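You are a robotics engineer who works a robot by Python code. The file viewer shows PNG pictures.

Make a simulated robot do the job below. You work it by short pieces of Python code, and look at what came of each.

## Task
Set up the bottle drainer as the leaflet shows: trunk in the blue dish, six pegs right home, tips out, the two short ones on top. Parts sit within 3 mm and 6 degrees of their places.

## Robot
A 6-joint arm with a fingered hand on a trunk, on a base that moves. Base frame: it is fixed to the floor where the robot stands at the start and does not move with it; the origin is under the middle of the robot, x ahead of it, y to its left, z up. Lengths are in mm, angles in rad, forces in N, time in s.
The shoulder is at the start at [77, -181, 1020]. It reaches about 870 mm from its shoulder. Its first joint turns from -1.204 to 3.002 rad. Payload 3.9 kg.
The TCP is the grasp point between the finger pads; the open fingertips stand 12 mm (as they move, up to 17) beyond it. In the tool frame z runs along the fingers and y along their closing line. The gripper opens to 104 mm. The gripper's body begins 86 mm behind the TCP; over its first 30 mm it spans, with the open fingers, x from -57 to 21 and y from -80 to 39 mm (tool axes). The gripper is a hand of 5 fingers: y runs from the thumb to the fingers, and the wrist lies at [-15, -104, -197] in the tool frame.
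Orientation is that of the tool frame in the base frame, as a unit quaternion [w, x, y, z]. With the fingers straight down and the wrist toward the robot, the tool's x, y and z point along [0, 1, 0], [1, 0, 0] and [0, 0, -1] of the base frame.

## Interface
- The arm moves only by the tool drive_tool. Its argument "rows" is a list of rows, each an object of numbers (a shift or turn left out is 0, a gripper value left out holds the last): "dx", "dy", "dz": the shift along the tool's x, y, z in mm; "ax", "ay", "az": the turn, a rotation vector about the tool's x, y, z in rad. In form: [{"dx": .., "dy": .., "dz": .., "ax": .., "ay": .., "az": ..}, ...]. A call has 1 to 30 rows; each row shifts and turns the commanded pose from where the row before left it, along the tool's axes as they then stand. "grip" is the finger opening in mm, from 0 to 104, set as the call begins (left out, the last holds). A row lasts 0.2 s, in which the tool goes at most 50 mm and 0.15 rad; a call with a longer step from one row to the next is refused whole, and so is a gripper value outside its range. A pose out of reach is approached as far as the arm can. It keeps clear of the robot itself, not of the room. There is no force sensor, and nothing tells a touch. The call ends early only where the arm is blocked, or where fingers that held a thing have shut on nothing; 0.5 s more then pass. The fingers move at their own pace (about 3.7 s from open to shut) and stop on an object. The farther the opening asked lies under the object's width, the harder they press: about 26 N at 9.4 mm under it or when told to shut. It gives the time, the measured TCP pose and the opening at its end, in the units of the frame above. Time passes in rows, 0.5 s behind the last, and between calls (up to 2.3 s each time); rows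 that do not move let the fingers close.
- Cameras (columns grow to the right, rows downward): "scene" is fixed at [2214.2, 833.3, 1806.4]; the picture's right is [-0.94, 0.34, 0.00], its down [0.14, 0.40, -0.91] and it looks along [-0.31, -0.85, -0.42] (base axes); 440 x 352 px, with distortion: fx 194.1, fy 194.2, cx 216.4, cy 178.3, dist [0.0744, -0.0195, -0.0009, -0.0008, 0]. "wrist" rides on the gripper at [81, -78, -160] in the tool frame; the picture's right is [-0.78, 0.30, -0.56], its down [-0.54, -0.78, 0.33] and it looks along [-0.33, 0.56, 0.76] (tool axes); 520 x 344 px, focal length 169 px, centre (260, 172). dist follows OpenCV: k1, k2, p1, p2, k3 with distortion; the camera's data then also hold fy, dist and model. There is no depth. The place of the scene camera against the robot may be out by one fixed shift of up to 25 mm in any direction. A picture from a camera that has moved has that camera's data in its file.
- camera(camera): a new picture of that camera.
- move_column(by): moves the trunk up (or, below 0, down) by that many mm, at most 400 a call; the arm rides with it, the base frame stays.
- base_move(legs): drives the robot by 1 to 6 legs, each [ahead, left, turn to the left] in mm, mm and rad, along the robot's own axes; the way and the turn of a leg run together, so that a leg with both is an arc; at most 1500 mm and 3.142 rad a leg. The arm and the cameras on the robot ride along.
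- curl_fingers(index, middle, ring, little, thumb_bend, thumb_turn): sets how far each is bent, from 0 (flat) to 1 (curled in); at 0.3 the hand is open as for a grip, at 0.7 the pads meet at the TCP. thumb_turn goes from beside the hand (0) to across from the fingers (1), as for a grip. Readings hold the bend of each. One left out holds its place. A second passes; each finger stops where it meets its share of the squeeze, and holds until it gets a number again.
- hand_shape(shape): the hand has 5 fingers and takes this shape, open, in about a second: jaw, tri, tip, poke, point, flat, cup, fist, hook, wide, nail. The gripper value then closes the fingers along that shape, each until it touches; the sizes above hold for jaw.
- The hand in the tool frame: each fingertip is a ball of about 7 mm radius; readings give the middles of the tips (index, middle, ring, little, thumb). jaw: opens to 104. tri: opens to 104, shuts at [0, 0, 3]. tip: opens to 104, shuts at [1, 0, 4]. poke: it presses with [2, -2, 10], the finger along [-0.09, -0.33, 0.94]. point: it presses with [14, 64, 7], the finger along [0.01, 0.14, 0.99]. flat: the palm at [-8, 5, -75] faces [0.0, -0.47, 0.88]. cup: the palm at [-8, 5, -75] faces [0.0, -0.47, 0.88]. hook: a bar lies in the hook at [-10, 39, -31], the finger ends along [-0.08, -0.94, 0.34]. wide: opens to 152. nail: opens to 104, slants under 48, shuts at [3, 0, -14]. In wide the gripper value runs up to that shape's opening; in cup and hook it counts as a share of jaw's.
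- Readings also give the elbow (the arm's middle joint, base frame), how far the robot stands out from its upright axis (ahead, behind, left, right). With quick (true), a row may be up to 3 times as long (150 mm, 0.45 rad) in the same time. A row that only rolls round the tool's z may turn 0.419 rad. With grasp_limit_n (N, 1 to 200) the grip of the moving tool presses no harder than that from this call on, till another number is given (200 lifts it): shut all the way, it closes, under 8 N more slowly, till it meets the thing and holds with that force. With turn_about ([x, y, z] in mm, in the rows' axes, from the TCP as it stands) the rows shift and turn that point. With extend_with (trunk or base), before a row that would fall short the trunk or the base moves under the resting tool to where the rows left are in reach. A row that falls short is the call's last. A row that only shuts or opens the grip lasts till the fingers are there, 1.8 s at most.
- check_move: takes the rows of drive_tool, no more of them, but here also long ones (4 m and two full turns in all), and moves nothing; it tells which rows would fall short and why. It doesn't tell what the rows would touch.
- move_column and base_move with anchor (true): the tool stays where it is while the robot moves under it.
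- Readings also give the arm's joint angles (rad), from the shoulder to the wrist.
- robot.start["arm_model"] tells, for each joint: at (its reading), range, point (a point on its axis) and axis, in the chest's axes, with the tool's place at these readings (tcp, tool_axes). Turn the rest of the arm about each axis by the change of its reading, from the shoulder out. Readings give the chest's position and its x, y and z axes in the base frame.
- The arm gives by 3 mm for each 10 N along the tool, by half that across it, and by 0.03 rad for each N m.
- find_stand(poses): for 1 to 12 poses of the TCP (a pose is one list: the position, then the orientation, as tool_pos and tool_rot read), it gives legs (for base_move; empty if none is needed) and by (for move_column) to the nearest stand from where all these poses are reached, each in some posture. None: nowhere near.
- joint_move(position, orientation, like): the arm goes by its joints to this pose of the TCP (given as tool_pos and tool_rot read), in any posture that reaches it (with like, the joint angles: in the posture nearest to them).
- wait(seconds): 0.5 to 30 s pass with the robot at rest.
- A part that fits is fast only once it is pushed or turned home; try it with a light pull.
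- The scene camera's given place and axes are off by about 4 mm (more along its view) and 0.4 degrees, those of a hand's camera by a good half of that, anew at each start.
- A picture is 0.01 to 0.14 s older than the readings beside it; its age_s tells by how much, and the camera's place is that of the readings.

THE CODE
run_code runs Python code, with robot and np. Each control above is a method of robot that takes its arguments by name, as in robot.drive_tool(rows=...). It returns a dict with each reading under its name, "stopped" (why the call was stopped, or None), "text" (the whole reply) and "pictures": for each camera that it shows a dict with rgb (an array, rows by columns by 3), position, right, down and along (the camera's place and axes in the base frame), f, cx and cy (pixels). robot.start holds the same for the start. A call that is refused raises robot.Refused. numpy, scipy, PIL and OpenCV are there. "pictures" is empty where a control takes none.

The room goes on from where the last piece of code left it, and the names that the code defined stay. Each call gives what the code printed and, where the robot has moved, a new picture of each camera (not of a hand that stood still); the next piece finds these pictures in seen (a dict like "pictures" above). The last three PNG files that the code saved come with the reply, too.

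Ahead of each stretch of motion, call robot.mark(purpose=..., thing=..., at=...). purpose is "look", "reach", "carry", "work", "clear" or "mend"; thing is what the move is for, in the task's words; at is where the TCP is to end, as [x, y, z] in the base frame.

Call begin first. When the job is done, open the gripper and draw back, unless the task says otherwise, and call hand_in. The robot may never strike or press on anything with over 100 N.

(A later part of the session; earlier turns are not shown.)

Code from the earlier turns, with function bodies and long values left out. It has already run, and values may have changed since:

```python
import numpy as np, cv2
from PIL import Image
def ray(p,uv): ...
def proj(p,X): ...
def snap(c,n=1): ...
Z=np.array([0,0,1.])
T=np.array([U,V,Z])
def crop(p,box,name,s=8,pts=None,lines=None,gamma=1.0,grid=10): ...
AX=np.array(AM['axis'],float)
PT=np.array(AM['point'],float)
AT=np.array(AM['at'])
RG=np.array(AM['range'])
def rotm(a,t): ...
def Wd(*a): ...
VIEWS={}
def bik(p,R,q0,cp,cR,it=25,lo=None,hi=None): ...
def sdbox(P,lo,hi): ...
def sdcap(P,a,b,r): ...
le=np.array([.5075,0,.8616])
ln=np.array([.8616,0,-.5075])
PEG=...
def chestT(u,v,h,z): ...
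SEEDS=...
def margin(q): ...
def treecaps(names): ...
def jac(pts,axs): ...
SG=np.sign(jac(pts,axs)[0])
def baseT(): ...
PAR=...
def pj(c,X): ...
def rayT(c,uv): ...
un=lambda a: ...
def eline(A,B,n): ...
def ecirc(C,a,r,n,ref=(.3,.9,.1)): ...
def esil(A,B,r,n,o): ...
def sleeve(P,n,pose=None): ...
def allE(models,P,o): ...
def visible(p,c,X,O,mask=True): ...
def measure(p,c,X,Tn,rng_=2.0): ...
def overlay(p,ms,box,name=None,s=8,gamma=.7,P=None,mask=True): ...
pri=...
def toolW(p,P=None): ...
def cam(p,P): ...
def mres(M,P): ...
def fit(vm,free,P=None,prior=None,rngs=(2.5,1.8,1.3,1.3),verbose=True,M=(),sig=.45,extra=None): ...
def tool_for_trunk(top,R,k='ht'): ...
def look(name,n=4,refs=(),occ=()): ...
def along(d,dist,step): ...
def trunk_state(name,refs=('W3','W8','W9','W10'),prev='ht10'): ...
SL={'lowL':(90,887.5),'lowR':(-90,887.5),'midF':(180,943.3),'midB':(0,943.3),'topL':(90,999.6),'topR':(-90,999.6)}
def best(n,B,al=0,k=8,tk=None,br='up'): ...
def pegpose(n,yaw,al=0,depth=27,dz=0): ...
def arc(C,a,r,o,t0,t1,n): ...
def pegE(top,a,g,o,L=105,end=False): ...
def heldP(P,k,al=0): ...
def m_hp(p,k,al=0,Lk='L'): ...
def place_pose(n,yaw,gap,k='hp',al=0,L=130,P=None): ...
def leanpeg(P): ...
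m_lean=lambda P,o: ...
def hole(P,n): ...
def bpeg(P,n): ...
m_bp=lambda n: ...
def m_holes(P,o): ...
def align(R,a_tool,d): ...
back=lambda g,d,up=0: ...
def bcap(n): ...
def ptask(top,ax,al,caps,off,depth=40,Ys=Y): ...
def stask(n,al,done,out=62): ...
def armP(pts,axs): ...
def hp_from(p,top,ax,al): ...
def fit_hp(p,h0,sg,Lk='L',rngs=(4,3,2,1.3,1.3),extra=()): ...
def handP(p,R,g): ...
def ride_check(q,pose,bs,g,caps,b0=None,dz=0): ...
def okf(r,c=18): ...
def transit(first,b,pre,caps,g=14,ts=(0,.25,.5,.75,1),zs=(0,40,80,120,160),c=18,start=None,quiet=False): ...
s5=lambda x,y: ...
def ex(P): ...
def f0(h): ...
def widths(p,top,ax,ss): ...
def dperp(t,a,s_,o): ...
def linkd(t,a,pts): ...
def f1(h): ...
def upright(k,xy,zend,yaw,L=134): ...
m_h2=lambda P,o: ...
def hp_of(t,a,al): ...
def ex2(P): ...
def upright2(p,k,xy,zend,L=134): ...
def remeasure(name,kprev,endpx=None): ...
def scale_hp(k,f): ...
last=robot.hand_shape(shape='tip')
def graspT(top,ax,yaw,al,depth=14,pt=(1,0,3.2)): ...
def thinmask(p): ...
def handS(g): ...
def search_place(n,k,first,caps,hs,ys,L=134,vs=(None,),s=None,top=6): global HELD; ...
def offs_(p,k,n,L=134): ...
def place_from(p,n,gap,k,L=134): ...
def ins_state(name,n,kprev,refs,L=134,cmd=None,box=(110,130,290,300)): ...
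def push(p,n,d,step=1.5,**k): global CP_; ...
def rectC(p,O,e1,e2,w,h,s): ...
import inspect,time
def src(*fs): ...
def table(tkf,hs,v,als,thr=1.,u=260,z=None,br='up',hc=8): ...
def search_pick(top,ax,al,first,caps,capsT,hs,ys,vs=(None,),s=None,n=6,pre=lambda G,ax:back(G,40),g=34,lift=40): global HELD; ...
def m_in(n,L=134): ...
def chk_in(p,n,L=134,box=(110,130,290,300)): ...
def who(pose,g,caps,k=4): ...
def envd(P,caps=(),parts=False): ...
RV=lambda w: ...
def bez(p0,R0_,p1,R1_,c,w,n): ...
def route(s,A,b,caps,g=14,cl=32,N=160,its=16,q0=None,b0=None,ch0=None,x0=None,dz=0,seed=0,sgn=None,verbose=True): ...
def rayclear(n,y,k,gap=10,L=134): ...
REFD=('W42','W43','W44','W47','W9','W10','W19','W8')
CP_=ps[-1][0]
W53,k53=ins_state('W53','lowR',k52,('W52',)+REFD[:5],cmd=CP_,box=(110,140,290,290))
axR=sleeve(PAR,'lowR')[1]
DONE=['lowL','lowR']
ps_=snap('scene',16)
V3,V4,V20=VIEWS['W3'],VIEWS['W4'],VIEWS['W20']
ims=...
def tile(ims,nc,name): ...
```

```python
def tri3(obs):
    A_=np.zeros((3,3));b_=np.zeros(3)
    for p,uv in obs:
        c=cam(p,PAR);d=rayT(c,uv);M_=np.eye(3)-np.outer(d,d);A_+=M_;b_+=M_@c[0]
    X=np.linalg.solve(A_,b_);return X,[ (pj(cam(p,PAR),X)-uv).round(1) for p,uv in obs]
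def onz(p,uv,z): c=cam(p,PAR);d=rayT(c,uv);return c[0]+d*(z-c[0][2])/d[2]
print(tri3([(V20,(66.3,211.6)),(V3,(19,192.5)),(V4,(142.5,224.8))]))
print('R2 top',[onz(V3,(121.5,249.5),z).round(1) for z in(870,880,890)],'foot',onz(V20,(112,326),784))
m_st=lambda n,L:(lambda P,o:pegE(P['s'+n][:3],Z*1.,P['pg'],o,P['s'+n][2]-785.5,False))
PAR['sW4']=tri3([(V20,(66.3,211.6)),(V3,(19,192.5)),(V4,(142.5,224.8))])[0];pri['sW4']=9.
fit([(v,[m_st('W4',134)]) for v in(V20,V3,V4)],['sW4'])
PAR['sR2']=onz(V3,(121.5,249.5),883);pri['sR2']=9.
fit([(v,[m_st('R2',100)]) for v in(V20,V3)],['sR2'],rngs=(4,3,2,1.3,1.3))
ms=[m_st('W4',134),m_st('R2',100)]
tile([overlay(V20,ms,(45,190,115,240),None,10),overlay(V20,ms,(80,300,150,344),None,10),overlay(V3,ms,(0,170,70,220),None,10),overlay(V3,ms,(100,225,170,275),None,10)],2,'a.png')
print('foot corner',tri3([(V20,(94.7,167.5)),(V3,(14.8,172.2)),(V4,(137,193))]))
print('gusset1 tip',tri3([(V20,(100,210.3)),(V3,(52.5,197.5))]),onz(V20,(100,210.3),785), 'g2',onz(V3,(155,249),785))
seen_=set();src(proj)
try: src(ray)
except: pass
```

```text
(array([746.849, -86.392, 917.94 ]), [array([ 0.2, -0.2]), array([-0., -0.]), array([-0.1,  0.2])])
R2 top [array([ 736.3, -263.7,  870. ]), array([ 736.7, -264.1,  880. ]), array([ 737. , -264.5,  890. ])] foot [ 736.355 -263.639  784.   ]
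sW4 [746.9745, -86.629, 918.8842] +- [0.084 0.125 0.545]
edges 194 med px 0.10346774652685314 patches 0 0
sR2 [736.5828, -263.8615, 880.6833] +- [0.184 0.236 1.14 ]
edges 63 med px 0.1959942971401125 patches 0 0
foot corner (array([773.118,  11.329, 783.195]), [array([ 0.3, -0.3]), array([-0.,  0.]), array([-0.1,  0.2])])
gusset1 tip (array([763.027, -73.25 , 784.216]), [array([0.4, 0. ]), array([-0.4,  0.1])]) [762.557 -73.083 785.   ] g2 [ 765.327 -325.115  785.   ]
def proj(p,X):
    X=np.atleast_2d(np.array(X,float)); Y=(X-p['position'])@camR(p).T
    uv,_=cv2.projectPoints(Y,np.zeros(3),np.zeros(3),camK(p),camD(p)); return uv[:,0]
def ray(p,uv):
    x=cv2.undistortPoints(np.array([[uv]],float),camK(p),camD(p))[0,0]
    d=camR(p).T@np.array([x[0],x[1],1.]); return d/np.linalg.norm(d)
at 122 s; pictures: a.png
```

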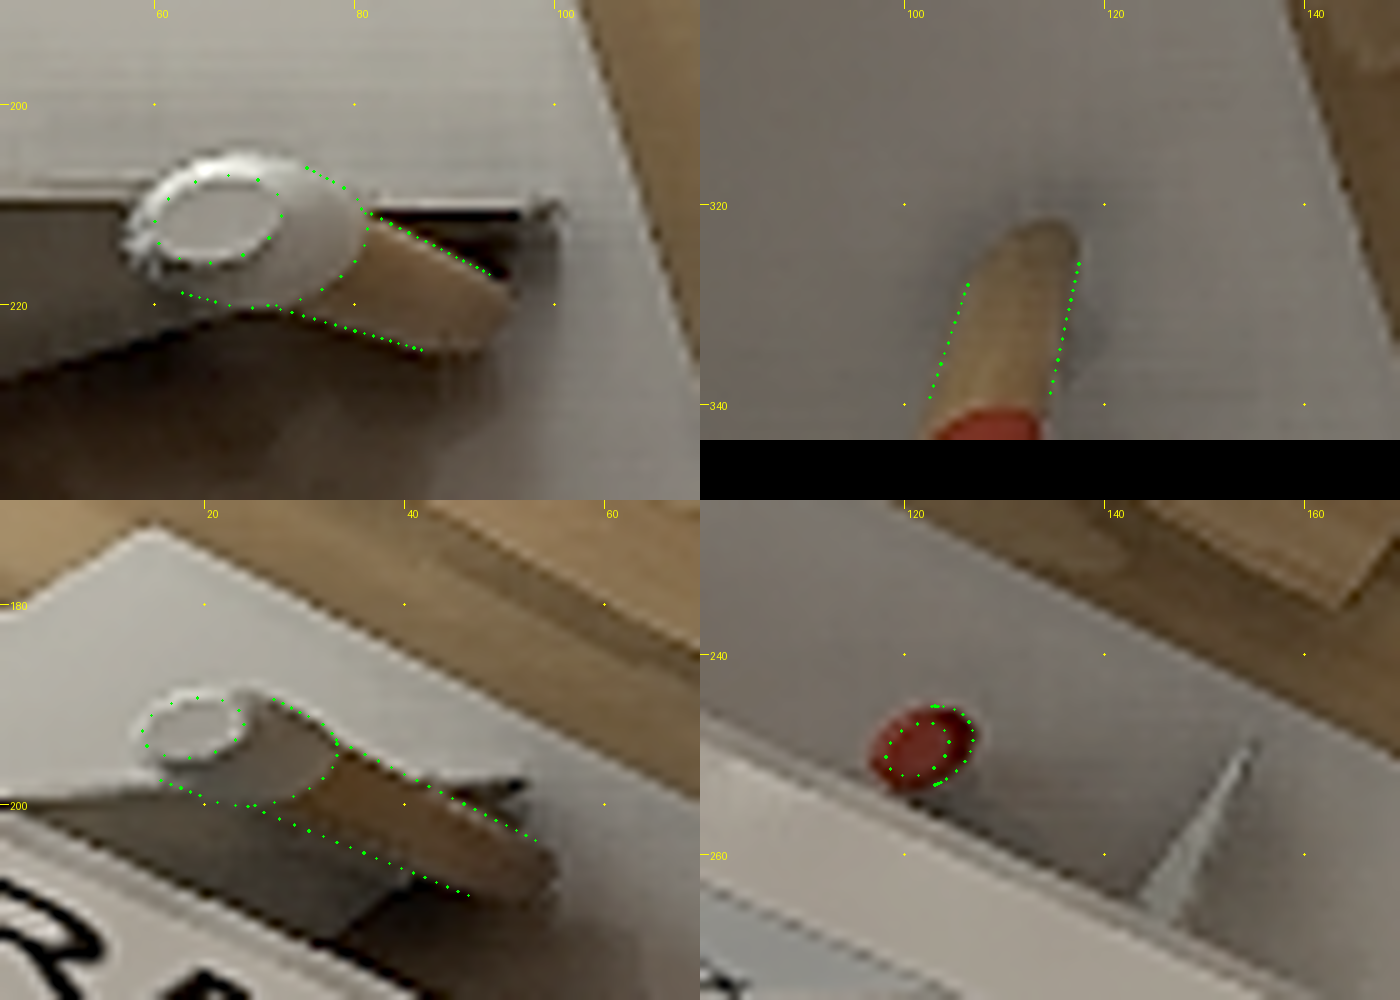

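```python
c=cam(V20,PAR)
for zt in (875,880,885,890):
    X,_=ecirc(np.r_[PAR['sR2'][:2],zt-22.1],Z*1.,8.2,72);print(zt,pj(c,X)[:,1].min().round(2))
print(V20['rgb'][336:344,110].tolist())
SC=snap('scene',40)
def sp(X): return proj(SC,np.atleast_2d(X)@T)
I=SC['rgb'].astype(float)
def cen(uv,f,r=3):
    x0,y0=int(round(uv[0])),int(round(uv[1]));yy,xx=np.mgrid[y0-r:y0+r+1,x0-r:x0+r+1];w=f(I[yy,xx]);w=np.clip(w-(w.max()+np.median(w))/2*1.0+.2*(w.max()-np.median(w)),0,None);return np.array([(w*xx).sum(),(w*yy).sum()])/w.sum()
wh=lambda a:a.min(-1);rd_=lambda a:(a[...,0]-a[...,1])/(a.sum(-1)+30)
known=[('P1',bpeg(PAR,'P1')[0]-Z*11,(306.4,196),wh),('W4',PAR['sW4']-Z*12,(328,193.7),wh),('R2',np.r_[PAR['sR2'][:2],883-11],(318,188.5),rd_)]
for n,X,uv,f in known: o_=cen(uv,f);print(n,o_,sp(X)[0],o_-sp(X)[0])
print('R2 foot',sp(np.r_[PAR['sR2'][:2],784]),'corner',sp([773.1,11.3,783.5]),'g1',sp([763,-73.2,784.5]),'g2',sp([765.3,-325,785]))
print('R1 cap',cen((336.2,199.3),rd_))
crop(SC,(320,182,352,214),'s.png',36,grid=2)
```

```text
875 338.38
880 340.09
885 341.85
890 343.68
[[85, 64, 37], [80, 58, 32], [82, 59, 32], [84, 56, 32], [86, 47, 28], [76, 23, 10], [86, 26, 16], [86, 24, 14]]
P1 [306.468 196.066] [308.632 195.67 ] [-2.164  0.396]
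W4 [329.349 195.087] [330.33  193.488] [-0.98   1.599]
R2 [317.852 188.732] [320.469 187.838] [-2.617  0.894]
R2 foot [[318.538 195.387]] corner [[330.28  210.846]] g1 [[326.218 205.565]] g2 [[312.832 192.439]]
R1 cap [336.292 199.425]
at 122 s; pictures: s.png
```

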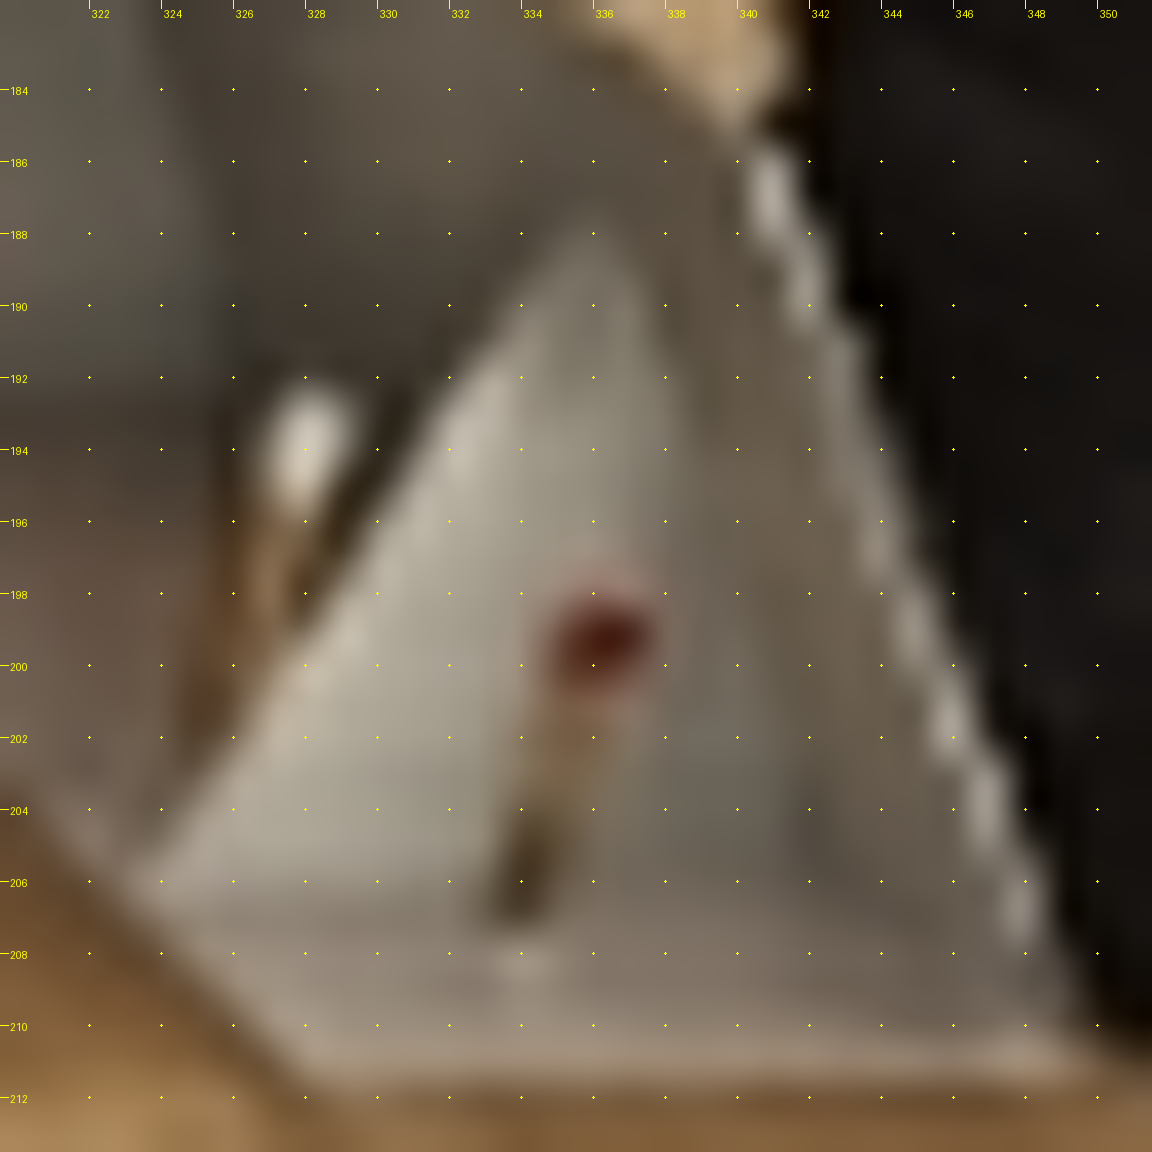

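```python
def sray(uv,k,val):
    d=T@ray(SC,np.array(uv)+[2.35,-.55]);o=T@np.array(SC['position']);return (o+d*(val-o[k])/d[k]).round(1)
print('R1 cap',sray((336.3,199.4),2,870),'foot',sray((333.9,207.2),2,784))
print('apex',sray((336,187.2),1,-73),'g1 tip',sray((323.4,206.3),1,-73),'g1 edge',sray((330.8,194),1,-73),sray((327.5,200),1,-73),'g1 inner',sray((341.8,206.4),1,-73),sray((339.3,196),1,-73))
print('corner',sray((328,211.5),2,784),'front corner',sray((350,211.5),2,784),'top corner',sray((340.3,184.7),1,13))
print('W4',sray((328.1,193.9),2,907),'R2',sray((317.85,188.7),2,870))
print(le,ln)
for v in(-35,-45,-55,-65): print(v,pj(c,np.array([[680,v,784],[690,v,784],[690,v,881.]])).round())
crop(V20,(0,170,80,245),'a.png',14,gamma=.7)
```

```text
R1 cap [683.3 -51.8 870. ] foot [681.3 -54.6 784. ]
apex [703.1 -73.  984.4] g1 tip [767.  -73.  782.8] g1 edge [731.3 -73.  915. ] [745.6 -73.  851.5] g1 inner [596.6 -73.  779.9] [649.6 -73.  892.9]
corner [773.7  13.3 784. ] front corner [582.1  16.  784. ] top corner [ 737.3   13.  1053.3]
W4 [744.4 -89.3 907. ] R2 [ 740.1 -261.4  870. ]
[0.507 0.    0.862] [ 0.862  0.    -0.507]
-35 [[ 22. 207.]
 [ 33. 205.]
 [ -7. 192.]]
-45 [[ 24. 214.]
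 [ 34. 211.]
 [ -5. 200.]]
-55 [[ 26. 220.]
 [ 36. 217.]
 [ -3. 209.]]
-65 [[ 27. 226.]
 [ 37. 223.]
 [ -1. 217.]]
at 122 s; pictures: a.png
```

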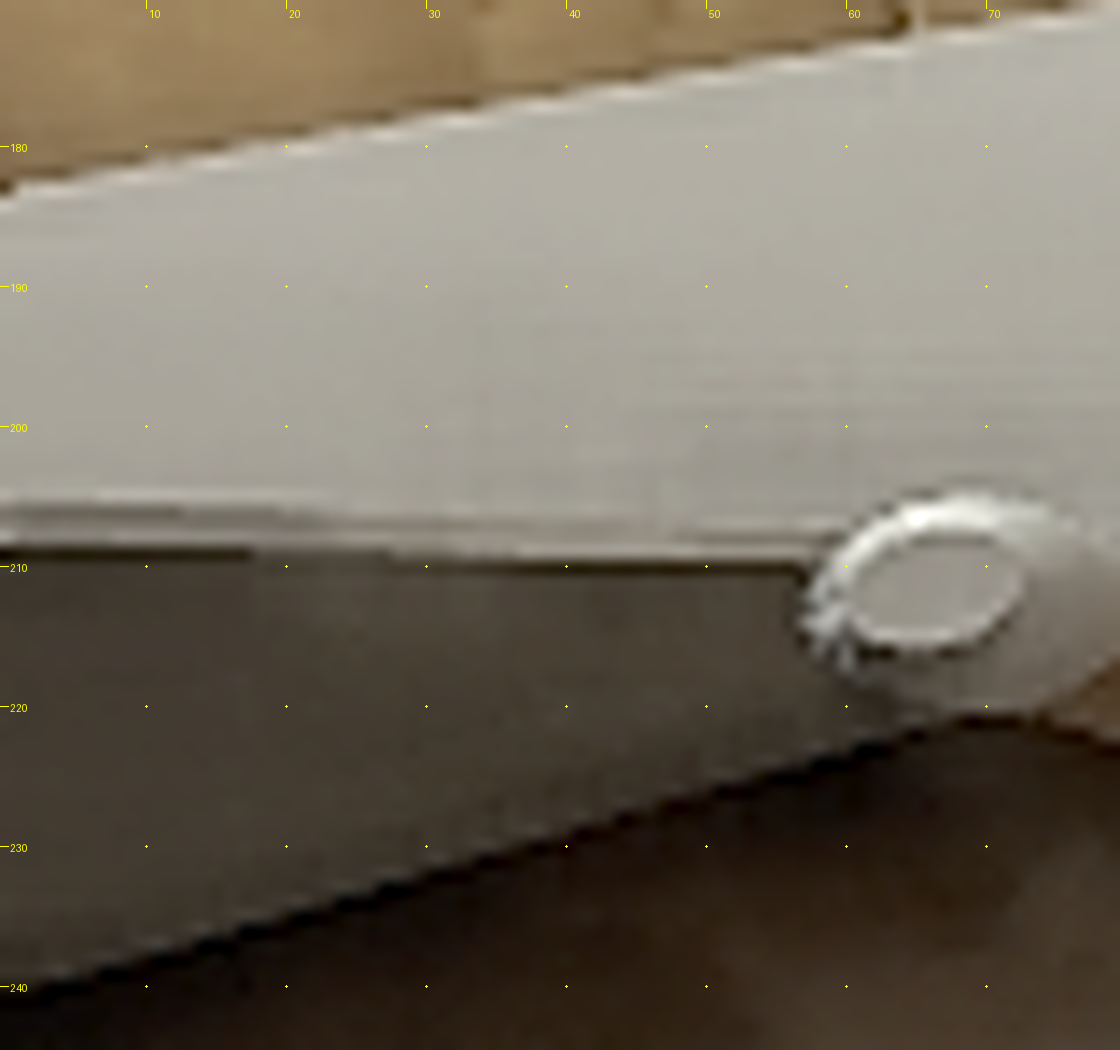

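```python
def onk(p,uv,k,val): c=cam(p,PAR);d=rayT(c,uv);return (c[0]+d*(val-c[0][k])/d[k]).round(1)
print([onk(V20,uv,1,-73.6) for uv in((0,207.2),(30,208.2),(55,208.9))],[onk(V3,uv,1,-73.6) for uv in((2,199.3),(14,198.5))])
PAR['sR1']=np.array([682.,-53,881]);PAR['sR2'][2]=881;PAR['sW4'][2]=918.2
for n in('W4','R2','R1'): PEG[n]=tuple(PAR['s'+n])
RL=rotm(Z,np.arctan2(4.4,428))
def envd(P,caps=(),parts=False):
    Q=(P-[580,13,784])@RL;L=np.stack([Q@le,Q[...,1],Q@ln],-1)
    d={'leaf':sdbox(L,(0,-425,-1),(303,1,5)),'table':sdbox(P,(567,-965,740),(1080,172,785)),'wall':sdbox(P,(1072,-1500,0),(1300,-400,1500)),'wall2':sdbox(P,(1065,-420,0),(1300,-100,1170)),'wall1':sdbox(P,(1062,-110,0),(1300,200,990)),'fridge':sdbox(P,(440,-1700,0),(1100,-968,1500)),'board':sdbox(P,(795,-310,780),(1040,45,795)),'hold':sdbox(P,(835,-290,780),(995,-15,818))}
    gn=un([200,0,61.]);cs=lambda a,b:np.hypot(np.maximum(a,0),np.maximum(b,0))+np.minimum(np.maximum(a,b),0)
    for n,v in(('g1',-88),('g2',-340)): d[n]=cs(np.maximum((Q-[185,0,0])@gn,-L[...,2]),np.abs(Q[...,1]-v)-2)
    d['dish']=cs(np.hypot(P[...,0]-830,P[...,1]+625)-110,P[...,2]-817)
    for i,c in enumerate(caps): d['c%d'%i]=sdcap(P,*c)
    return d if parts else np.min(list(d.values()),0)
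HELD=None
def hmap(n,caps=(),g=28,als=range(-90,106,15),ys=range(-180,180,15),depth=14):
    print(n+'   '+''.join('%5d'%y for y in ys))
    for al in als:
        G=[graspT(PAR['s'+n],Z*1.,y,al,depth) for y in ys];H,r=handP(np.array([x[0] for x in G]),np.array([x[1] for x in G]),g);c=(envd(H,caps)-r).min(1)
        print('%5d'%al+''.join('%5d'%x if x>=0 else '    .' for x in c))
for n in('W4','R2','R1'): hmap(n)
```

```text
[array([714.8, -73.6, 950.4]), array([723.1, -73.6, 921.5]), array([732.9, -73.6, 889. ])] [array([728.7, -73.6, 901.5]), array([735.6, -73.6, 881.3])]
W4    -180 -165 -150 -135 -120 -105  -90  -75  -60  -45  -30  -15    0   15   30   45   60   75   90  105  120  135  150  165
  -90    .    .    .    .    .    .    .    .    .    .    .    .    .    .    .   18   19   15   10    5    0    .    .    .
  -75    .    .    .    .    .    .    .    .    .    .    .    .    .    .    .   18   19   15   10    5    0    .    .    .
  -60    .    .    .    .    .    .    .    .    .    .    .    .    .    .    .    6   19   15   10    5    0    .    .    .
  -45    .    .    .    .    .    .    .    .    .    .    .    .    .    .    .    .   19   15   10    5    0    .    .    .
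  -30    .    .    .    .    .    .    .    .    .    .    .    .    .    .    .    .   10   15   10    5    0    .    .    .
  -15    .    .    .    .    .    .    .    .    .    .    .    .    .    .    .    .    .    6   10    5    0    .    .    .
    0    .    .    .    .    .    .    .    .    .    .    .    .    .    .    .    .    .    .    .    1    0    .    .    .
   15    .    .    .    .    .    .    .    .    .    .    .    .    .    .    .    .    .    .    .    .    .    .    .    .
   30    .    .    0    1    5    9    9    4    .    .    .    .    .    .    .    .    .    .    .    .    .    .    .    .
   45    .    4   10   16   19   14    9    4    .    .    .    .    .    .    .    .    .    .    .    .    .    .    .    .
   60    2    9   14   18   19   14    9    4    .    .    .    .    .    .    .    .    .    .    .    .    .    .    .    .
   75    3    9   14   18   19   15   10    5    .    .    .    .    .    .    .    .    .    .    .    .    .    .    .    .
   90    .    .    .    .    .    .    .    5    0    .    .    .    .    .    .    .    .    .    .    .    .    .    .    .
  105    .    .    .    .    .    .    .    .    .    .    .    .    .    .    .    .    .    .    .    .    .    .    .    .
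R2    -180 -165 -150 -135 -120 -105  -90  -75  -60  -45  -30  -15    0   15   30   45   60   75   90  105  120  135  150  165
  -90    .    .    .    .    .    .    .    .    .    .    .    .    .    .    .    .    .    .    .    .    .    .    .    .
  -75   35    .    .    .    .    .    .    .    .    .    .    .    .    .    .    .    4   14   14   15   16   19   22   26
  -60   27   11    .    .    .    .    .    .    .    .    .    .    .    .    .    .    4   15   24   31   33   37   42   40
  -45   19    5    .    .    .    .    .    .    .    .    .    .    .    .    .    .    .   10   23   30   33   37   42   31
  -30   11    2    .    .    .    .    .    .    .    .    .    .    .    .    .    .    .    .    .    8   26   38   30   22
  -15    7    .    .    .    .    .    .    .    .    .    .    .    .    .    .    .    .    .    .    .    .    6   19   12
    0    5    .    .    .    .    .    .    .    .    .    .    .    .    .    .    .    .    .    .    .    .    .    4    6
   15    2    .    .    .    .    1    .    .    .    .    .    .    .    .    .    .    .    .    .    .    .    .    .    2
   30    .    .    .    7   14   19   24    8    .    .    .    .    .    .    .    .    .    .    .    .    .    .    .    .
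   45    .    .    .    4   12   20   27   31   20    .    .    .    .    .    .    .    .    .    .    .    .    .    .    .
   60    .    .    .    2   10   20   27   31   34   24    .    .    .    .    .    .    .    .    .    .    .    .    .    .
   75    .    .    .    1    .    .    .    .    .    8    .    .    .    .    .    .    .    .    .    .    .    .    .    .
   90    .    .    .    .    .    .    .    .    .    .    .    .    .    .    .    .    .    .    .    .    .    .    .    .
  105    .    .    .    .    .    .    .    .    .    .    .    .    .    .    .    .    .    .    .    .    .    .    .    .
R1    -180 -165 -150 -135 -120 -105  -90  -75  -60  -45  -30  -15    0   15   30   45   60   75   90  105  120  135  150  165
  -90    0    .    .    .    .    .    .    .    .    .    .    .    .    .    .    .    .    .    .    .    .    .    0    5
  -75    .    .    .    .    .    .    .    .    .    .    .    .    .    .    .    .    .    .    .    .    .    .    0    5
  -60    .    .    .    .    .    .    .    .    .    .    .    .    .    .    .    .    .    .    .    .    .    .    0    .
  -45    .    .    .    .    .    .    .    .    .    .    .    .    .    .    .    .    .    .    .    .    .    .    .    .
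  -30    .    .    .    .    .    .    .    .    .    .    .    .    .    .    .    .    .    .    .    .    .    .    .    .
  -15    .    .    .    .    .    .    .    .    .    .    .    .    .    .    .    .    .    .    .    .    .    .    .    .
    0    .    .    .    .    .    .    .    .    .    .    .    .    .    .    .    .    .    .    .    .    .    .    .    .
   15    .    .    .    .    .    .    .    .    .    .    .    .    .    .    .    .    .    .    .    .    .    .    .    .
   30    .    .    .    .    .    .    .    .    .    .    .    .    .    .    .    .    .    .    .    .    .    .    .    .
   45    .    .    .    .    .    .    .    .    .    .    .    .    .    .    .    .    .    .    .    .    .    .    .    .
   60    .    .    .    .    .    .    .    .    .    .    .    .    .    .    .    .    .    .    .    .    .    .    .    .
   75    .    .    .    .    .    .    .    .    .    .    0    .    .    .    .    .    .    .    .    .    .    .    .    .
   90    .    .    .    .    .    .    .    .    .    .    .    .    .    .    .    .    .    .    .    .    .    .    .    .
  105    .    .    .    .    .    .    .    .    .    .    .    .    .    .    .    .    .    .    .    .    .    .    .    .
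at 122 s; pictures: none, as the robot has not moved
```

```python
print(RG.round(2).tolist(),SG);print(PT.round(),AX.round(2),AT)
def gscan(poses,labels,B,caps=(),seeds=('up-','up+','dn-','dn+','dn-2','dn-3','up-2','up-3'),thr=.9):
    p=np.array([x[0] for x in poses]);R=np.array([x[1] for x in poses]);C=[chestT(*b) for b in B];CP=np.array([c[0] for c in C]);CR=np.array([c[1] for c in C])
    d=np.linalg.norm((p+R@[-15,-104,-197.])[None]-(CP+CR@PT[1])[:,None],axis=2);ib,ip=np.where((d<665)&(d>150));out=[]
    for s_ in seeds:
        q,e,pts,axs=bik(p[ip],R[ip],SEEDS[s_],CP[ib],CR[ib],22);k=np.where(e<5e-3)[0];q,pts,axs=q[k],pts[k],axs[k]
        if not len(k): continue
        P,r=armP(pts,axs);ca=(envd(P,caps)-r).min(1);J=jac(pts,axs)*SG;sc=np.min([ca/30,margin(q)/.12,np.abs(J)/.1],0)
        for i in np.where(sc>thr)[0]:
            br=('up' if J[i]*np.sign(-q[i,5])>0 else 'dn')+('-' if q[i,5]<0 else '+');out.append((br,labels[ip[k[i]]],B[ib[k[i]]],round(float(sc[i]),2),q[i]))
    u={}
    for o in out: u[(o[0],o[1],o[2],round(o[4][4]),round(o[4][6]))]=o
    return list(u.values())
def summ(out,n=4):
    for br in('up-','up+','dn-','dn+'):
        L=sorted([o for o in out if o[0]==br],key=lambda o:-o[3]);print(' ',br,len(L));sn=set()
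        for o in L:
            if o[1] in sn: continue
            sn.add(o[1]);print('    ',o[1],o[2],o[3],o[4].round(2))
            if len(sn)>=n: break
BF=[(260,v,h,z) for v in range(-600,301,150) for h in range(-60,131,12) for z in(1050,1200,1340)]
BL=[(u,v,h,z) for u,v in((350,400),(560,478),(700,478),(850,478)) for h in range(-150,31,12) for z in(1050,1200,1340)]
t0=time.time();OUT={}
lab=[(y,al) for y in(-150,-130,-110,-90) for al in(45,60,75)]+[(y,al) for y in(50,70,90) for al in(-30,-55,-80) if (y,al)!=(50,-30)]
OUT['W4']=gscan([graspT(PAR['sW4'],Z*1.,*l) for l in lab],lab,BF+BL);print(time.time()-t0)
for nm,f in(('front al>0',lambda o:o[2][0]==260 and o[1][1]>0),('front al<0',lambda o:o[2][0]==260 and o[1][1]<0),('left al>0',lambda o:o[2][0]>260 and o[1][1]>0)):
    print(nm);summ([o for o in OUT['W4'] if f(o)])
```

```text
[[-1.15, 2.97], [-0.4, 2.57], [0.0, 0.0], [0.03, 2.51], [-2.86, 2.86], [-2.01, 2.01], [-3.0, 3.0]] 1.0
[[  38. -108.    1.]
 [  38. -178.    2.]
 [  13. -273.   12.]
 [ -36. -495.   64.]
 [   8. -458.  147.]
 [ 123. -381.  312.]
 [ 166. -381.  278.]] [[-0.   -1.    0.  ]
 [-0.37 -0.   -0.93]
 [ 0.    0.    0.  ]
 [-0.89  0.28  0.35]
 [ 0.45  0.61  0.65]
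 [ 0.37 -0.79  0.48]
 [ 0.79 -0.   -0.62]] [ 1.195  1.852  0.     2.259  1.968 -1.624  0.655]
1.5461900234222412
front al>0
  up- 21
     (-130, 45) (260, 150, 36, 1200) 2.18 [-0.89  2.18  0.    1.37  2.6  -1.67  2.28]
     (-110, 45) (260, 150, 36, 1200) 2.13 [-0.9   2.29  0.    1.51  2.42 -1.59  2.16]
     (-90, 45) (260, 150, 36, 1200) 1.81 [-0.86  2.35  0.    1.7   2.19 -1.5   2.11]
     (-90, 60) (260, -150, 72, 1200) 1.72 [-0.95  2.15  0.    1.44  2.64 -1.74  2.1 ]
  up+ 35
     (-130, 45) (260, -150, 60, 1200) 2.33 [-0.81  1.91  0.    1.35 -0.5   1.63 -0.61]
     (-110, 45) (260, 0, 48, 1200) 2.22 [-0.89  2.08  0.    1.32 -0.76  1.71 -1.  ]
     (-150, 45) (260, -450, 84, 1200) 2.06 [-0.91  1.89  0.    1.21  0.05  1.38 -0.32]
     (-90, 45) (260, 150, 36, 1200) 2.05 [-0.91  2.21  0.    1.32 -1.09  1.65 -1.36]
  dn- 27
     (-150, 60) (260, 0, 72, 1340) 1.81 [-0.85  1.3   0.    1.04  2.63 -1.72  2.41]
     (-110, 60) (260, -150, 96, 1340) 1.76 [-0.86  1.29  0.    1.07  2.38 -1.79  2.26]
     (-130, 60) (260, -150, 84, 1340) 1.74 [-0.6   1.25  0.    1.09  2.4  -1.8   2.56]
     (-90, 60) (260, 0, 84, 1340) 1.54 [-0.91  1.34  0.    1.34  1.99 -1.76  2.12]
  dn+ 25
     (-150, 60) (260, -150, 84, 1340) 1.66 [-0.91  1.12  0.    0.96 -0.48  1.65 -0.81]
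     (-150, 45) (260, -150, 72, 1340) 1.6 [-0.5   1.14  0.    1.08 -0.96  1.64 -0.34]
     (-130, 45) (260, -300, 96, 1340) 1.53 [-0.6   1.18  0.    0.86 -0.86  1.72 -0.53]
     (-110, 45) (260, 0, 72, 1340) 1.46 [-0.71  1.29  0.    1.05 -1.31  1.81 -0.97]
front al<0
  up- 15
     (70, -55) (260, -150, 48, 1200) 1.96 [-0.89  2.13  0.    1.45 -2.61 -1.09 -1.22]
     (50, -55) (260, -450, 60, 1050) 1.27 [-0.29  2.32  0.    1.76 -2.22 -0.44 -0.93]
     (90, -55) (260, -450, 72, 1050) 1.21 [-0.43  2.21  0.    1.29 -2.72 -1.21 -0.78]
     (70, -30) (260, -600, 84, 1200) 1.19 [-0.94  2.36  0.    1.19 -2.39 -0.51 -0.97]
  up+ 26
     (90, -30) (260, -300, 48, 1050) 2.08 [-0.32  2.27  0.    1.78  0.1   0.82  2.02]
     (90, -55) (260, -300, 48, 1050) 1.61 [-0.59  2.34  0.    1.58  0.44  1.21  1.97]
     (70, -55) (260, -300, 60, 1200) 1.45 [-0.9   1.9   0.    1.69  0.58  0.77  1.74]
     (70, -30) (260, -600, 72, 1050) 1.15 [-0.47  2.36  0.    1.56  0.46  0.42  2.3 ]
  dn- 38
     (90, -30) (260, -300, 72, 1340) 2.01 [-0.23  1.1   0.    1.61  1.86 -0.92 -0.45]
     (90, -55) (260, 0, 60, 1340) 1.72 [-0.27  1.12  0.    0.98  2.32 -1.65 -0.99]
     (70, -55) (260, -600, 108, 1340) 1.47 [-0.12  1.11  0.    0.7   2.64 -0.91 -0.59]
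     (70, -30) (260, 150, 24, 1200) 1.29 [ 0.    1.41  0.    1.61  2.22 -1.36 -0.72]
  dn+ 3
     (90, -55) (260, -150, 84, 1340) 1.55 [-0.86  1.05  0.    0.95 -0.27  1.4   1.77]
left al>0
  up- 38
     (-110, 45) (560, 478, -6, 1200) 2.65 [-0.76  2.15  0.    1.82  1.69 -1.57  2.  ]
     (-130, 60) (850, 478, -30, 1200) 2.5 [-0.85  2.13  0.    1.86  1.67 -1.68  1.88]
     (-130, 45) (560, 478, -6, 1200) 2.36 [-0.87  2.22  0.    1.57  2.04 -1.57  1.98]
     (-150, 45) (700, 478, -18, 1200) 2.31 [-0.76  2.1   0.    1.65  2.04 -1.65  2.13]
  up+ 38
     (-90, 45) (560, 478, -6, 1200) 2.88 [-0.72  2.13  0.    1.63 -1.73  1.51 -1.56]
     (-130, 45) (700, 478, -18, 1200) 2.75 [-0.76  2.06  0.    1.44 -1.44  1.65 -1.44]
     (-110, 45) (560, 478, -6, 1200) 2.72 [-0.83  2.16  0.    1.39 -1.44  1.56 -1.55]
     (-110, 60) (850, 478, -30, 1200) 2.28 [-0.83  2.15  0.    1.69 -1.78  1.62 -1.61]
  dn- 75
     (-90, 60) (700, 478, -42, 1340) 3.14 [ 0.39 -0.01  0.    1.   -1.15 -1.61  0.55]
     (-90, 45) (700, 478, -42, 1340) 3.04 [ 0.31  0.02  0.    1.27 -0.95 -1.59  0.55]
     (-110, 45) (850, 478, -54, 1340) 2.77 [ 0.33  0.09  0.    1.23 -0.88 -1.67  0.62]
     (-90, 75) (700, 478, -42, 1340) 2.34 [ 0.5  -0.02  0.    0.66 -1.32 -1.66  0.6 ]
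  dn+ 21
     (-110, 45) (850, 478, -18, 1340) 1.9 [-0.64  1.36  0.    1.62 -2.4   1.74 -1.61]
     (-110, 60) (850, 478, -6, 1340) 1.8 [-0.86  1.36  0.    1.46 -2.24  1.73 -1.64]
     (-130, 45) (560, 478, 18, 1340) 1.59 [-0.61  1.3   0.    0.92 -1.86  1.79 -1.53]
     (-90, 45) (700, 478, -6, 1340) 1.47 [-0.53  1.26  0.    1.7  -2.59  1.83 -1.73]
at 122 s; pictures: none, as the robot has not moved
```

```python
def hclear(pose,g,caps=()): H,r=handP(pose[0][None],pose[1][None],g);return float((envd(H,caps)-r).min())
def tab2(posef,als,ys,stands,hs,caps,g=28,hc=3,brs=('up-',),seeds=('up-','up-2','up-3'),thr=1.):
    lab=[(y,al) for al in als for y in ys if hclear(posef(y,al),g,caps)>hc];res=[]
    if not lab: print('no free pose');return
    for u,v,z in stands:
        out=[o for o in gscan([posef(*l) for l in lab],lab,[(u,v,h,z) for h in hs],caps,seeds,thr) if o[0] in brs];res+=out
        for al in als:
            s=[]
            for y in ys:
                L=[o for o in out if o[1]==(y,al)]
                if L: o=max(L,key=lambda o:o[3]);s.append('%d:h%d(%.1f)'%(y,o[2][2],o[3]))
            if s: print((u,v,z),'al',al,' '.join(s))
    return res
SEEDS['up-4']=[-.8,2.2,0,1.4,2.4,-1.5,2.1];SD=('up-','up-2','up-3','up-4')
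print('W4');_=tab2(lambda y,al:graspT(PAR['sW4'],Z*1.,y,al),(40,45,50,55,60),range(-160,-79,10),[(260,v,1200) for v in(-300,-150,0)],range(30,110,3),[bcap('P1')],seeds=SD)
print('R2');_=tab2(lambda y,al:graspT(PAR['sR2'],Z*1.,y,al),(25,30,40,50,60),range(-140,-39,10),[(260,v,1200) for v in(-450,-300,-150)],range(10,110,3),treecaps(list(SL)),seeds=SD)
print('R1');_=tab2(lambda y,al:graspT(PAR['sR1'],Z*1.,y,al),(65,70,75),range(-45,-19,5),[(260,v,z) for v in(-150,0,150,300) for z in(1120,1200)],range(-30,110,3),[],hc=-8,seeds=SD)
```

```text
W4
(260, -300, 1200) al 40 -100:h84(1.6) -90:h84(1.4) -80:h81(1.0)
(260, -300, 1200) al 45 -110:h84(1.1) -100:h84(1.2) -90:h87(1.6) -80:h84(1.3)
(260, -300, 1200) al 50 -100:h87(1.3) -90:h87(1.5) -80:h90(1.6)
(260, -300, 1200) al 55 -90:h90(1.5) -80:h90(1.8)
(260, -300, 1200) al 60 -80:h93(1.2)
(260, -150, 1200) al 40 -120:h63(1.3) -110:h66(1.7) -100:h66(2.0) -90:h66(1.4)
(260, -150, 1200) al 45 -130:h63(1.1) -120:h66(1.0) -110:h66(1.8) -100:h66(1.9) -90:h66(1.8) -80:h66(1.4)
(260, -150, 1200) al 50 -120:h66(1.1) -110:h69(1.2) -100:h69(2.0) -90:h69(2.2) -80:h69(1.7)
(260, -150, 1200) al 55 -110:h69(1.2) -90:h72(2.1) -80:h72(1.9)
(260, -150, 1200) al 60 -110:h72(1.0) -90:h72(1.7) -80:h75(2.1)
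(260, 0, 1200) al 40 -140:h45(1.0) -130:h48(1.8) -120:h48(2.4) -110:h48(2.4) -100:h51(2.0) -90:h51(1.5)
(260, 0, 1200) al 45 -140:h48(1.1) -130:h48(1.5) -120:h51(1.7) -110:h51(2.3) -100:h51(2.4) -90:h51(1.9) -80:h51(1.4)
(260, 0, 1200) al 50 -130:h51(1.3) -120:h51(1.9) -110:h51(2.2) -100:h51(2.2) -90:h54(2.2) -80:h54(1.7)
(260, 0, 1200) al 55 -120:h54(1.5) -110:h54(2.1) -90:h57(2.1) -80:h54(2.0)
(260, 0, 1200) al 60 -130:h54(1.1) -120:h54(1.1) -110:h57(1.6) -90:h57(1.8) -80:h60(2.0)
R2
(260, -450, 1200) al 40 -100:h82(1.2)
(260, -450, 1200) al 50 -90:h88(1.3)
(260, -450, 1200) al 60 -80:h94(1.2)
(260, -300, 1200) al 30 -120:h58(1.4)
(260, -300, 1200) al 40 -130:h61(1.4) -120:h61(1.2) -110:h64(1.8) -100:h61(1.3)
(260, -300, 1200) al 50 -110:h67(1.6) -100:h67(1.9) -90:h70(1.5)
(260, -300, 1200) al 60 -100:h73(1.4) -90:h73(1.2) -80:h76(1.6)
(260, -150, 1200) al 25 -140:h40(1.1) -130:h40(1.3)
(260, -150, 1200) al 30 -140:h43(1.1) -130:h43(1.8) -120:h43(1.4)
(260, -150, 1200) al 40 -130:h46(2.0) -120:h46(2.3) -110:h46(1.9) -100:h46(1.4)
(260, -150, 1200) al 50 -130:h49(1.3) -120:h49(1.6) -110:h52(2.0) -100:h52(1.9) -90:h52(1.5)
(260, -150, 1200) al 60 -120:h55(1.2) -110:h58(1.2) -100:h58(1.5) -90:h58(1.4) -80:h61(1.5)
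R1
(260, -150, 1120) al 65 -45:h78(1.8) -40:h78(1.7) -35:h81(1.7) -30:h81(2.1) -25:h81(2.0) -20:h81(1.6)
(260, -150, 1120) al 70 -45:h78(1.6) -40:h81(1.6) -35:h81(2.0) -30:h81(1.8) -25:h84(1.8) -20:h84(1.9)
(260, -150, 1120) al 75 -45:h81(1.5) -40:h81(1.9) -35:h81(1.6) -30:h84(1.9) -25:h84(2.3) -20:h84(1.9)
(260, -150, 1200) al 65 -45:h87(1.5) -40:h90(1.4) -35:h90(1.6) -30:h90(1.8) -25:h90(1.6) -20:h90(1.5)
(260, -150, 1200) al 70 -45:h90(1.2) -40:h90(1.1) -35:h93(1.4) -30:h93(1.6) -25:h93(1.4) -20:h93(1.2)
(260, -150, 1200) al 75 -35:h96(1.1) -30:h96(1.2)
(260, 0, 1120) al 65 -45:h63(1.3) -40:h63(1.4) -35:h63(1.0)
(260, 0, 1120) al 70 -45:h63(1.7) -40:h63(1.8) -35:h63(1.3)
(260, 0, 1120) al 75 -45:h63(1.6) -40:h66(1.6) -35:h66(1.7) -30:h66(1.3)
(260, 0, 1200) al 65 -45:h69(1.4) -40:h72(1.6) -35:h72(1.6) -30:h72(1.4) -25:h75(1.2)
(260, 0, 1200) al 70 -45:h75(1.1) -40:h75(1.4) -35:h75(1.3) -30:h75(1.0) -25:h78(1.1)
(260, 0, 1200) al 75 -40:h78(1.2)
(260, 150, 1120) al 65 -45:h42(1.3)
(260, 150, 1120) al 70 -45:h42(1.1) -40:h45(1.1)
(260, 150, 1120) al 75 -45:h45(1.6) -40:h45(1.5) -35:h45(1.0)
(260, 150, 1200) al 65 -45:h51(1.4) -40:h51(1.3) -35:h54(1.2) -30:h54(1.2)
(260, 150, 1200) al 70 -45:h54(1.1) -40:h57(1.0) -35:h57(1.1)
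(260, 150, 1200) al 75 -40:h60(1.1)
(260, 300, 1120) al 65 -45:h24(1.7) -40:h21(1.6) -35:h21(1.3) -30:h18(1.1)
(260, 300, 1120) al 70 -45:h24(1.8) -40:h24(1.7) -35:h21(1.1) -30:h21(1.2)
(260, 300, 1120) al 75 -45:h27(1.3) -40:h24(1.4) -35:h24(1.5) -25:h21(1.0)
(260, 300, 1200) al 65 -45:h36(1.4) -40:h33(1.3) -35:h33(1.3) -30:h33(1.1)
(260, 300, 1200) al 70 -45:h39(1.1)
at 122 s; pictures: none, as the robot has not moved
```

```python
PAR['hnom']=np.array([1,0,14,0,0.])
for n,dn,L in(('midF',['lowL','lowR','midB'],134),('midB',['lowL','lowR','midF'],134),('topL',['lowL','lowR','midF','midB','topR'],97),('topR',['lowL','lowR','midF','midB','topL'],97)):
    print(n);_=tab2(lambda y,al:place_pose(n,y,-30,'hnom',al,L),(30,45,55) if n[0]=='m' else (30,45,60,75),range(-180,180,15),[(260,v,1200) for v in(-400,-300,-150)],range(-40,70,3),treecaps(dn),g=34,hc=10,seeds=SD,thr=1.3)
```

```text
midF
(260, -400, 1200) al 30 60:h-4(2.0) 75:h-7(1.8)
(260, -400, 1200) al 45 -150:h17(1.3) -135:h20(1.4) 75:h-4(1.9) 135:h-1(2.1)
(260, -400, 1200) al 55 -150:h17(2.1) -135:h20(2.0) -120:h23(1.8) -105:h29(1.7) -90:h29(1.7) -75:h32(1.4) 120:h-4(2.0) 135:h-1(2.3) 150:h2(1.5)
(260, -300, 1200) al 30 -165:h5(1.5) 15:h-7(1.6) 30:h-7(2.3) 45:h-10(2.8) 60:h-13(2.2)
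(260, -300, 1200) al 45 -165:h8(1.9) -150:h11(2.1) -135:h14(2.0) -120:h14(2.2) -105:h17(2.2) -90:h17(2.3) -75:h17(1.5) 30:h5(1.7) 45:h-4(1.8) 60:h-10(2.0) 105:h-10(2.3) 120:h-7(2.6) 135:h-7(1.6)
(260, -300, 1200) al 55 -165:h11(1.6) -150:h11(1.9) -135:h14(2.4) -120:h17(2.5) -105:h20(2.2) -90:h20(2.5) -75:h20(1.9) -60:h20(1.4) 90:h-13(1.4) 105:h-7(2.7) 120:h-7(2.5) 135:h-4(2.7) 150:h-4(1.6)
(260, -150, 1200) al 30 -180:h2(1.6) -165:h2(2.3) -150:h2(2.4) -135:h2(2.3) -120:h2(2.4) -105:h2(2.8) -90:h2(2.8) -75:h-1(2.8) -60:h-4(2.5) -45:h-4(2.4) -30:h-7(2.7) -15:h-10(3.2) 0:h-13(3.3) 15:h-16(3.0) 30:h-16(3.3) 45:h-16(3.3) 60:h-19(1.8) 75:h-19(1.4) 90:h-16(1.7) 105:h-13(1.9)
(260, -150, 1200) al 45 -165:h8(1.8) -150:h5(2.3) -135:h8(2.4) -120:h8(2.6) -105:h8(2.7) -90:h8(2.6) -75:h5(2.8) -60:h5(2.7) -45:h2(2.4) -30:h-1(2.4) -15:h-4(2.6) 0:h-7(2.9) 15:h-10(2.5) 30:h-10(2.6) 45:h-13(2.5) 60:h-16(2.1) 75:h-13(2.6) 90:h-10(2.5) 105:h-10(2.5) 120:h-7(2.6) 135:h-7(1.9) 150:h-7(1.5)
(260, -150, 1200) al 55 -150:h11(2.0) -135:h11(2.3) -120:h11(2.6) -105:h11(2.8) -90:h11(2.8) -75:h11(2.5) -60:h8(2.5) -45:h8(2.3) 0:h-1(2.5) 15:h-4(2.1) 30:h-7(1.8) 45:h-10(1.7) 60:h-7(1.5) 75:h-10(1.9) 90:h-7(2.1) 105:h-4(1.8) 120:h-4(1.7) 135:h-1(1.6)
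midB
(260, -400, 1200) al 30 0:h38(1.3) 15:h38(1.8) 30:h35(2.2) 45:h35(1.9) 60:h38(1.4)
(260, -400, 1200) al 45 0:h41(1.8) 15:h38(2.5) 30:h35(2.5) 45:h32(2.0) 60:h29(1.9) 75:h32(1.5)
(260, -400, 1200) al 55 0:h41(2.2) 15:h38(2.9) 30:h35(2.8) 45:h32(2.3) 60:h29(1.6)
(260, -300, 1200) al 30 0:h32(1.6) 15:h32(2.0) 30:h29(1.9) 45:h32(1.6)
(260, -300, 1200) al 45 0:h35(1.9) 15:h32(2.5) 30:h29(2.2) 45:h26(1.9) 60:h26(1.6)
(260, -300, 1200) al 55 0:h38(2.3) 15:h32(2.8) 30:h29(2.5) 45:h26(2.0) 60:h23(1.5) 75:h26(1.4)
(260, -150, 1200) al 45 0:h29(1.8) 15:h26(1.7) 30:h20(1.5)
(260, -150, 1200) al 55 -15:h32(1.4) 0:h26(2.3) 15:h23(2.2) 30:h23(1.8) 45:h17(1.6)
topL
(260, -400, 1200) al 30 -180:h44(2.4) -165:h44(1.5) 90:h29(1.8) 105:h32(1.8) 120:h32(1.9) 135:h35(2.2) 150:h38(2.4) 165:h41(2.6)
(260, -400, 1200) al 45 -180:h44(1.7) 90:h20(1.3) 105:h23(1.8) 120:h26(1.4) 135:h29(1.9) 150:h32(1.8) 165:h38(2.2)
(260, -400, 1200) al 60 -180:h41(1.7) 90:h14(1.4) 105:h14(1.6) 150:h29(1.4) 165:h35(1.6)
(260, -400, 1200) al 75 75:h14(1.3) 90:h11(1.9)
(260, -300, 1200) al 30 -180:h35(2.2) 30:h23(1.4) 45:h20(1.5) 60:h17(1.8) 75:h17(2.1) 90:h20(2.4) 105:h23(1.9) 120:h23(1.8) 135:h26(2.0) 150:h32(2.2) 165:h35(2.4)
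(260, -300, 1200) al 45 -180:h35(1.7) 30:h23(1.3) 45:h17(1.4) 60:h14(1.5) 75:h11(1.9) 90:h11(2.0) 105:h17(1.9) 120:h20(1.5) 135:h23(1.9) 150:h26(2.3) 165:h32(2.2)
(260, -300, 1200) al 60 45:h17(1.4) 60:h11(1.6) 75:h8(2.0) 90:h8(1.7) 105:h11(2.1) 165:h29(1.4)
(260, -300, 1200) al 75 45:h17(2.0) 60:h11(2.1) 75:h5(2.6)
(260, -150, 1200) al 30 30:h8(2.2) 45:h8(2.9) 60:h8(2.8) 75:h8(3.0) 90:h11(2.1) 105:h14(1.9) 120:h17(2.1) 135:h20(2.3) 150:h23(2.4) 165:h26(2.1)
(260, -150, 1200) al 45 30:h8(1.8) 45:h5(2.8) 60:h2(2.6) 75:h2(2.1) 90:h5(2.2) 105:h8(1.4) 120:h11(2.0) 135:h17(2.0) 150:h23(1.8)
(260, -150, 1200) al 60 45:h8(2.3) 60:h-1(2.6) 90:h2(1.6) 135:h14(1.4)
(260, -150, 1200) al 75 45:h8(2.1) 60:h-1(2.8) 75:h-7(1.7)
topR
(260, -400, 1200) al 30 -105:h29(2.0) -90:h26(2.4) -75:h26(2.4) -60:h23(2.4) -45:h20(2.2) -30:h14(2.3) -15:h11(2.2) 0:h8(2.1)
(260, -400, 1200) al 45 -90:h32(2.0) -75:h29(2.5) -60:h26(2.5) -45:h23(2.6) -30:h20(2.6) -15:h14(2.6) 0:h11(2.5) 15:h5(1.9)
(260, -400, 1200) al 60 -75:h32(1.9) -60:h32(2.6) -45:h29(2.6) -30:h23(2.6) -15:h20(2.7) 0:h14(2.9) 15:h5(2.4) 30:h-1(1.9) 45:h-1(1.7)
(260, -400, 1200) al 75 -60:h35(2.3) -45:h32(2.9) -30:h29(2.6) -15:h23(2.9) 0:h17(2.5) 15:h11(2.2) 30:h5(2.4) 45:h-1(2.4) 60:h-4(1.9) 75:h-1(1.9) 90:h-1(1.6)
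(260, -300, 1200) al 30 -90:h26(1.5) -75:h20(2.1) -60:h17(2.4) -45:h14(2.3) -30:h11(2.0) -15:h8(1.6) 0:h8(1.4)
(260, -300, 1200) al 45 -75:h26(1.8) -60:h23(2.3) -45:h20(2.4) -30:h14(2.5) -15:h11(2.5) 0:h5(2.4) 15:h5(1.9)
(260, -300, 1200) al 60 -75:h32(1.5) -60:h26(2.4) -45:h23(2.6) -30:h17(2.8) -15:h14(2.8) 0:h8(3.0) 15:h2(2.2)
(260, -300, 1200) al 75 -75:h35(1.3) -60:h29(2.5) -45:h26(2.8) -30:h20(2.9) -15:h17(2.8) 0:h11(2.9) 15:h2(3.0) 30:h-4(2.4) 45:h-7(2.3) 60:h-4(2.6)
(260, -150, 1200) al 30 -30:h8(1.4) -15:h8(1.4)
(260, -150, 1200) al 45 -45:h17(1.3) -30:h8(1.7) -15:h8(1.6)
(260, -150, 1200) al 60 -45:h20(1.7) -30:h11(2.2) -15:h8(2.3) 0:h5(2.4) 15:h2(2.0)
(260, -150, 1200) al 75 -45:h20(2.1) -30:h14(2.7) -15:h8(3.1) 0:h2(3.3) 15:h-1(1.9)
at 122 s; pictures: none, as the robot has not moved
```

```python
top,ax=bpeg(PAR,'P1');print(top,ax)
_=tab2(lambda y,al:graspT(top,ax,y,al),(20,30,40),range(-60,101,10),[(254,-170,1200)],range(30,90,2),treecaps(DONE),g=34,hc=20,seeds=SD,thr=1.3)
_=tab2(lambda y,al:place_pose('midF',y,-30,'hnom',al,134),(20,30,40),range(-120,101,15),[(254,-170,1200)],range(-30,40,2),treecaps(DONE),g=34,hc=10,seeds=SD,thr=1.3)
_=tab2(lambda y,al:place_pose('midF',y,30,'hnom',al,134),(20,30,40),range(-120,101,15),[(254,-170,1200)],range(-30,40,2),treecaps(DONE),g=34,hc=10,seeds=SD,thr=1.3)
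print(last['stands out'],baseT())
```

```text
[970.731 -33.959 928.295] [0.008 0.002 1.   ]
(254, -170, 1200) al 20 -60:h78(1.9) -50:h76(2.2) -40:h74(2.5) -30:h72(2.6) -20:h68(2.1) -10:h64(1.7) 0:h60(1.5) 10:h58(1.3) 20:h56(1.3) 30:h54(1.4) 40:h52(1.6) 50:h50(2.0) 60:h56(1.8) 70:h58(1.4) 80:h58(1.4)
(254, -170, 1200) al 30 -40:h80(2.0) -30:h76(2.2) -20:h74(2.5) -10:h76(1.9) 0:h64(1.3) 50:h50(1.3) 60:h50(1.7) 70:h54(1.6)
(254, -170, 1200) al 40 -40:h86(1.4) -30:h82(1.9) -20:h80(2.2) -10:h76(2.2) 0:h70(1.5) 70:h48(1.7)
(254, -170, 1200) al 20 -120:h6(1.5) -105:h4(2.0) -90:h2(2.4) -75:h-2(2.4) -60:h-6(2.4) -45:h-8(2.5) -30:h-10(2.9) -15:h-12(3.1) 0:h-14(3.1) 15:h-16(3.0) 30:h-16(3.0) 45:h-18(1.7)
(254, -170, 1200) al 30 -120:h4(2.7) -105:h4(2.8) -90:h4(2.7) -75:h2(2.6) -60:h-2(2.4) -45:h-4(2.3) -30:h-6(2.4) -15:h-8(2.8) 0:h-12(3.1) 15:h-14(3.2) 30:h-14(3.1) 45:h-16(2.9) 60:h-18(1.9) 75:h-18(1.4) 90:h-16(1.5)
(254, -170, 1200) al 40 -120:h8(2.5) -105:h8(2.6) -90:h6(2.7) -75:h6(2.8) -60:h4(2.5) -45:h0(2.2) -30:h-2(2.2) -15:h-6(2.5) 0:h-8(3.0) 15:h-10(2.8) 30:h-12(2.8) 45:h-12(2.8) 60:h-16(2.5) 75:h-16(2.3) 90:h-12(3.0)
(254, -170, 1200) al 20 -120:h-2(1.8) -105:h-2(2.1) -90:h-4(1.9) -75:h-8(1.7) -60:h-12(1.6) -45:h-14(1.7) -30:h-16(2.0) -15:h-18(2.6) 0:h-20(2.8) 15:h-22(2.7) 30:h-20(2.8)
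(254, -170, 1200) al 30 -120:h2(2.5) -105:h2(2.4) -90:h0(2.5) -75:h-4(1.9) -60:h-6(1.5) -45:h-10(1.4) -30:h-14(1.6) -15:h-16(2.0) 0:h-18(2.7) 15:h-20(3.0) 30:h-20(2.9) 45:h-20(2.9) 60:h-24(1.4)
(254, -170, 1200) al 40 -120:h4(2.6) -105:h4(2.7) -90:h4(2.5) -75:h2(2.3) -60:h-2(1.7) -45:h-6(1.4) -15:h-12(1.6) 0:h-16(2.1) 15:h-16(2.8) 30:h-20(2.9) 45:h-20(3.1) 60:h-22(2.3) 75:h-20(2.6) 90:h-18(2.6)
[528.0, 305.0, 289.0, 629.0] [ 256.391 -297.533   11.296]
at 122 s; pictures: none, as the robot has not moved
```

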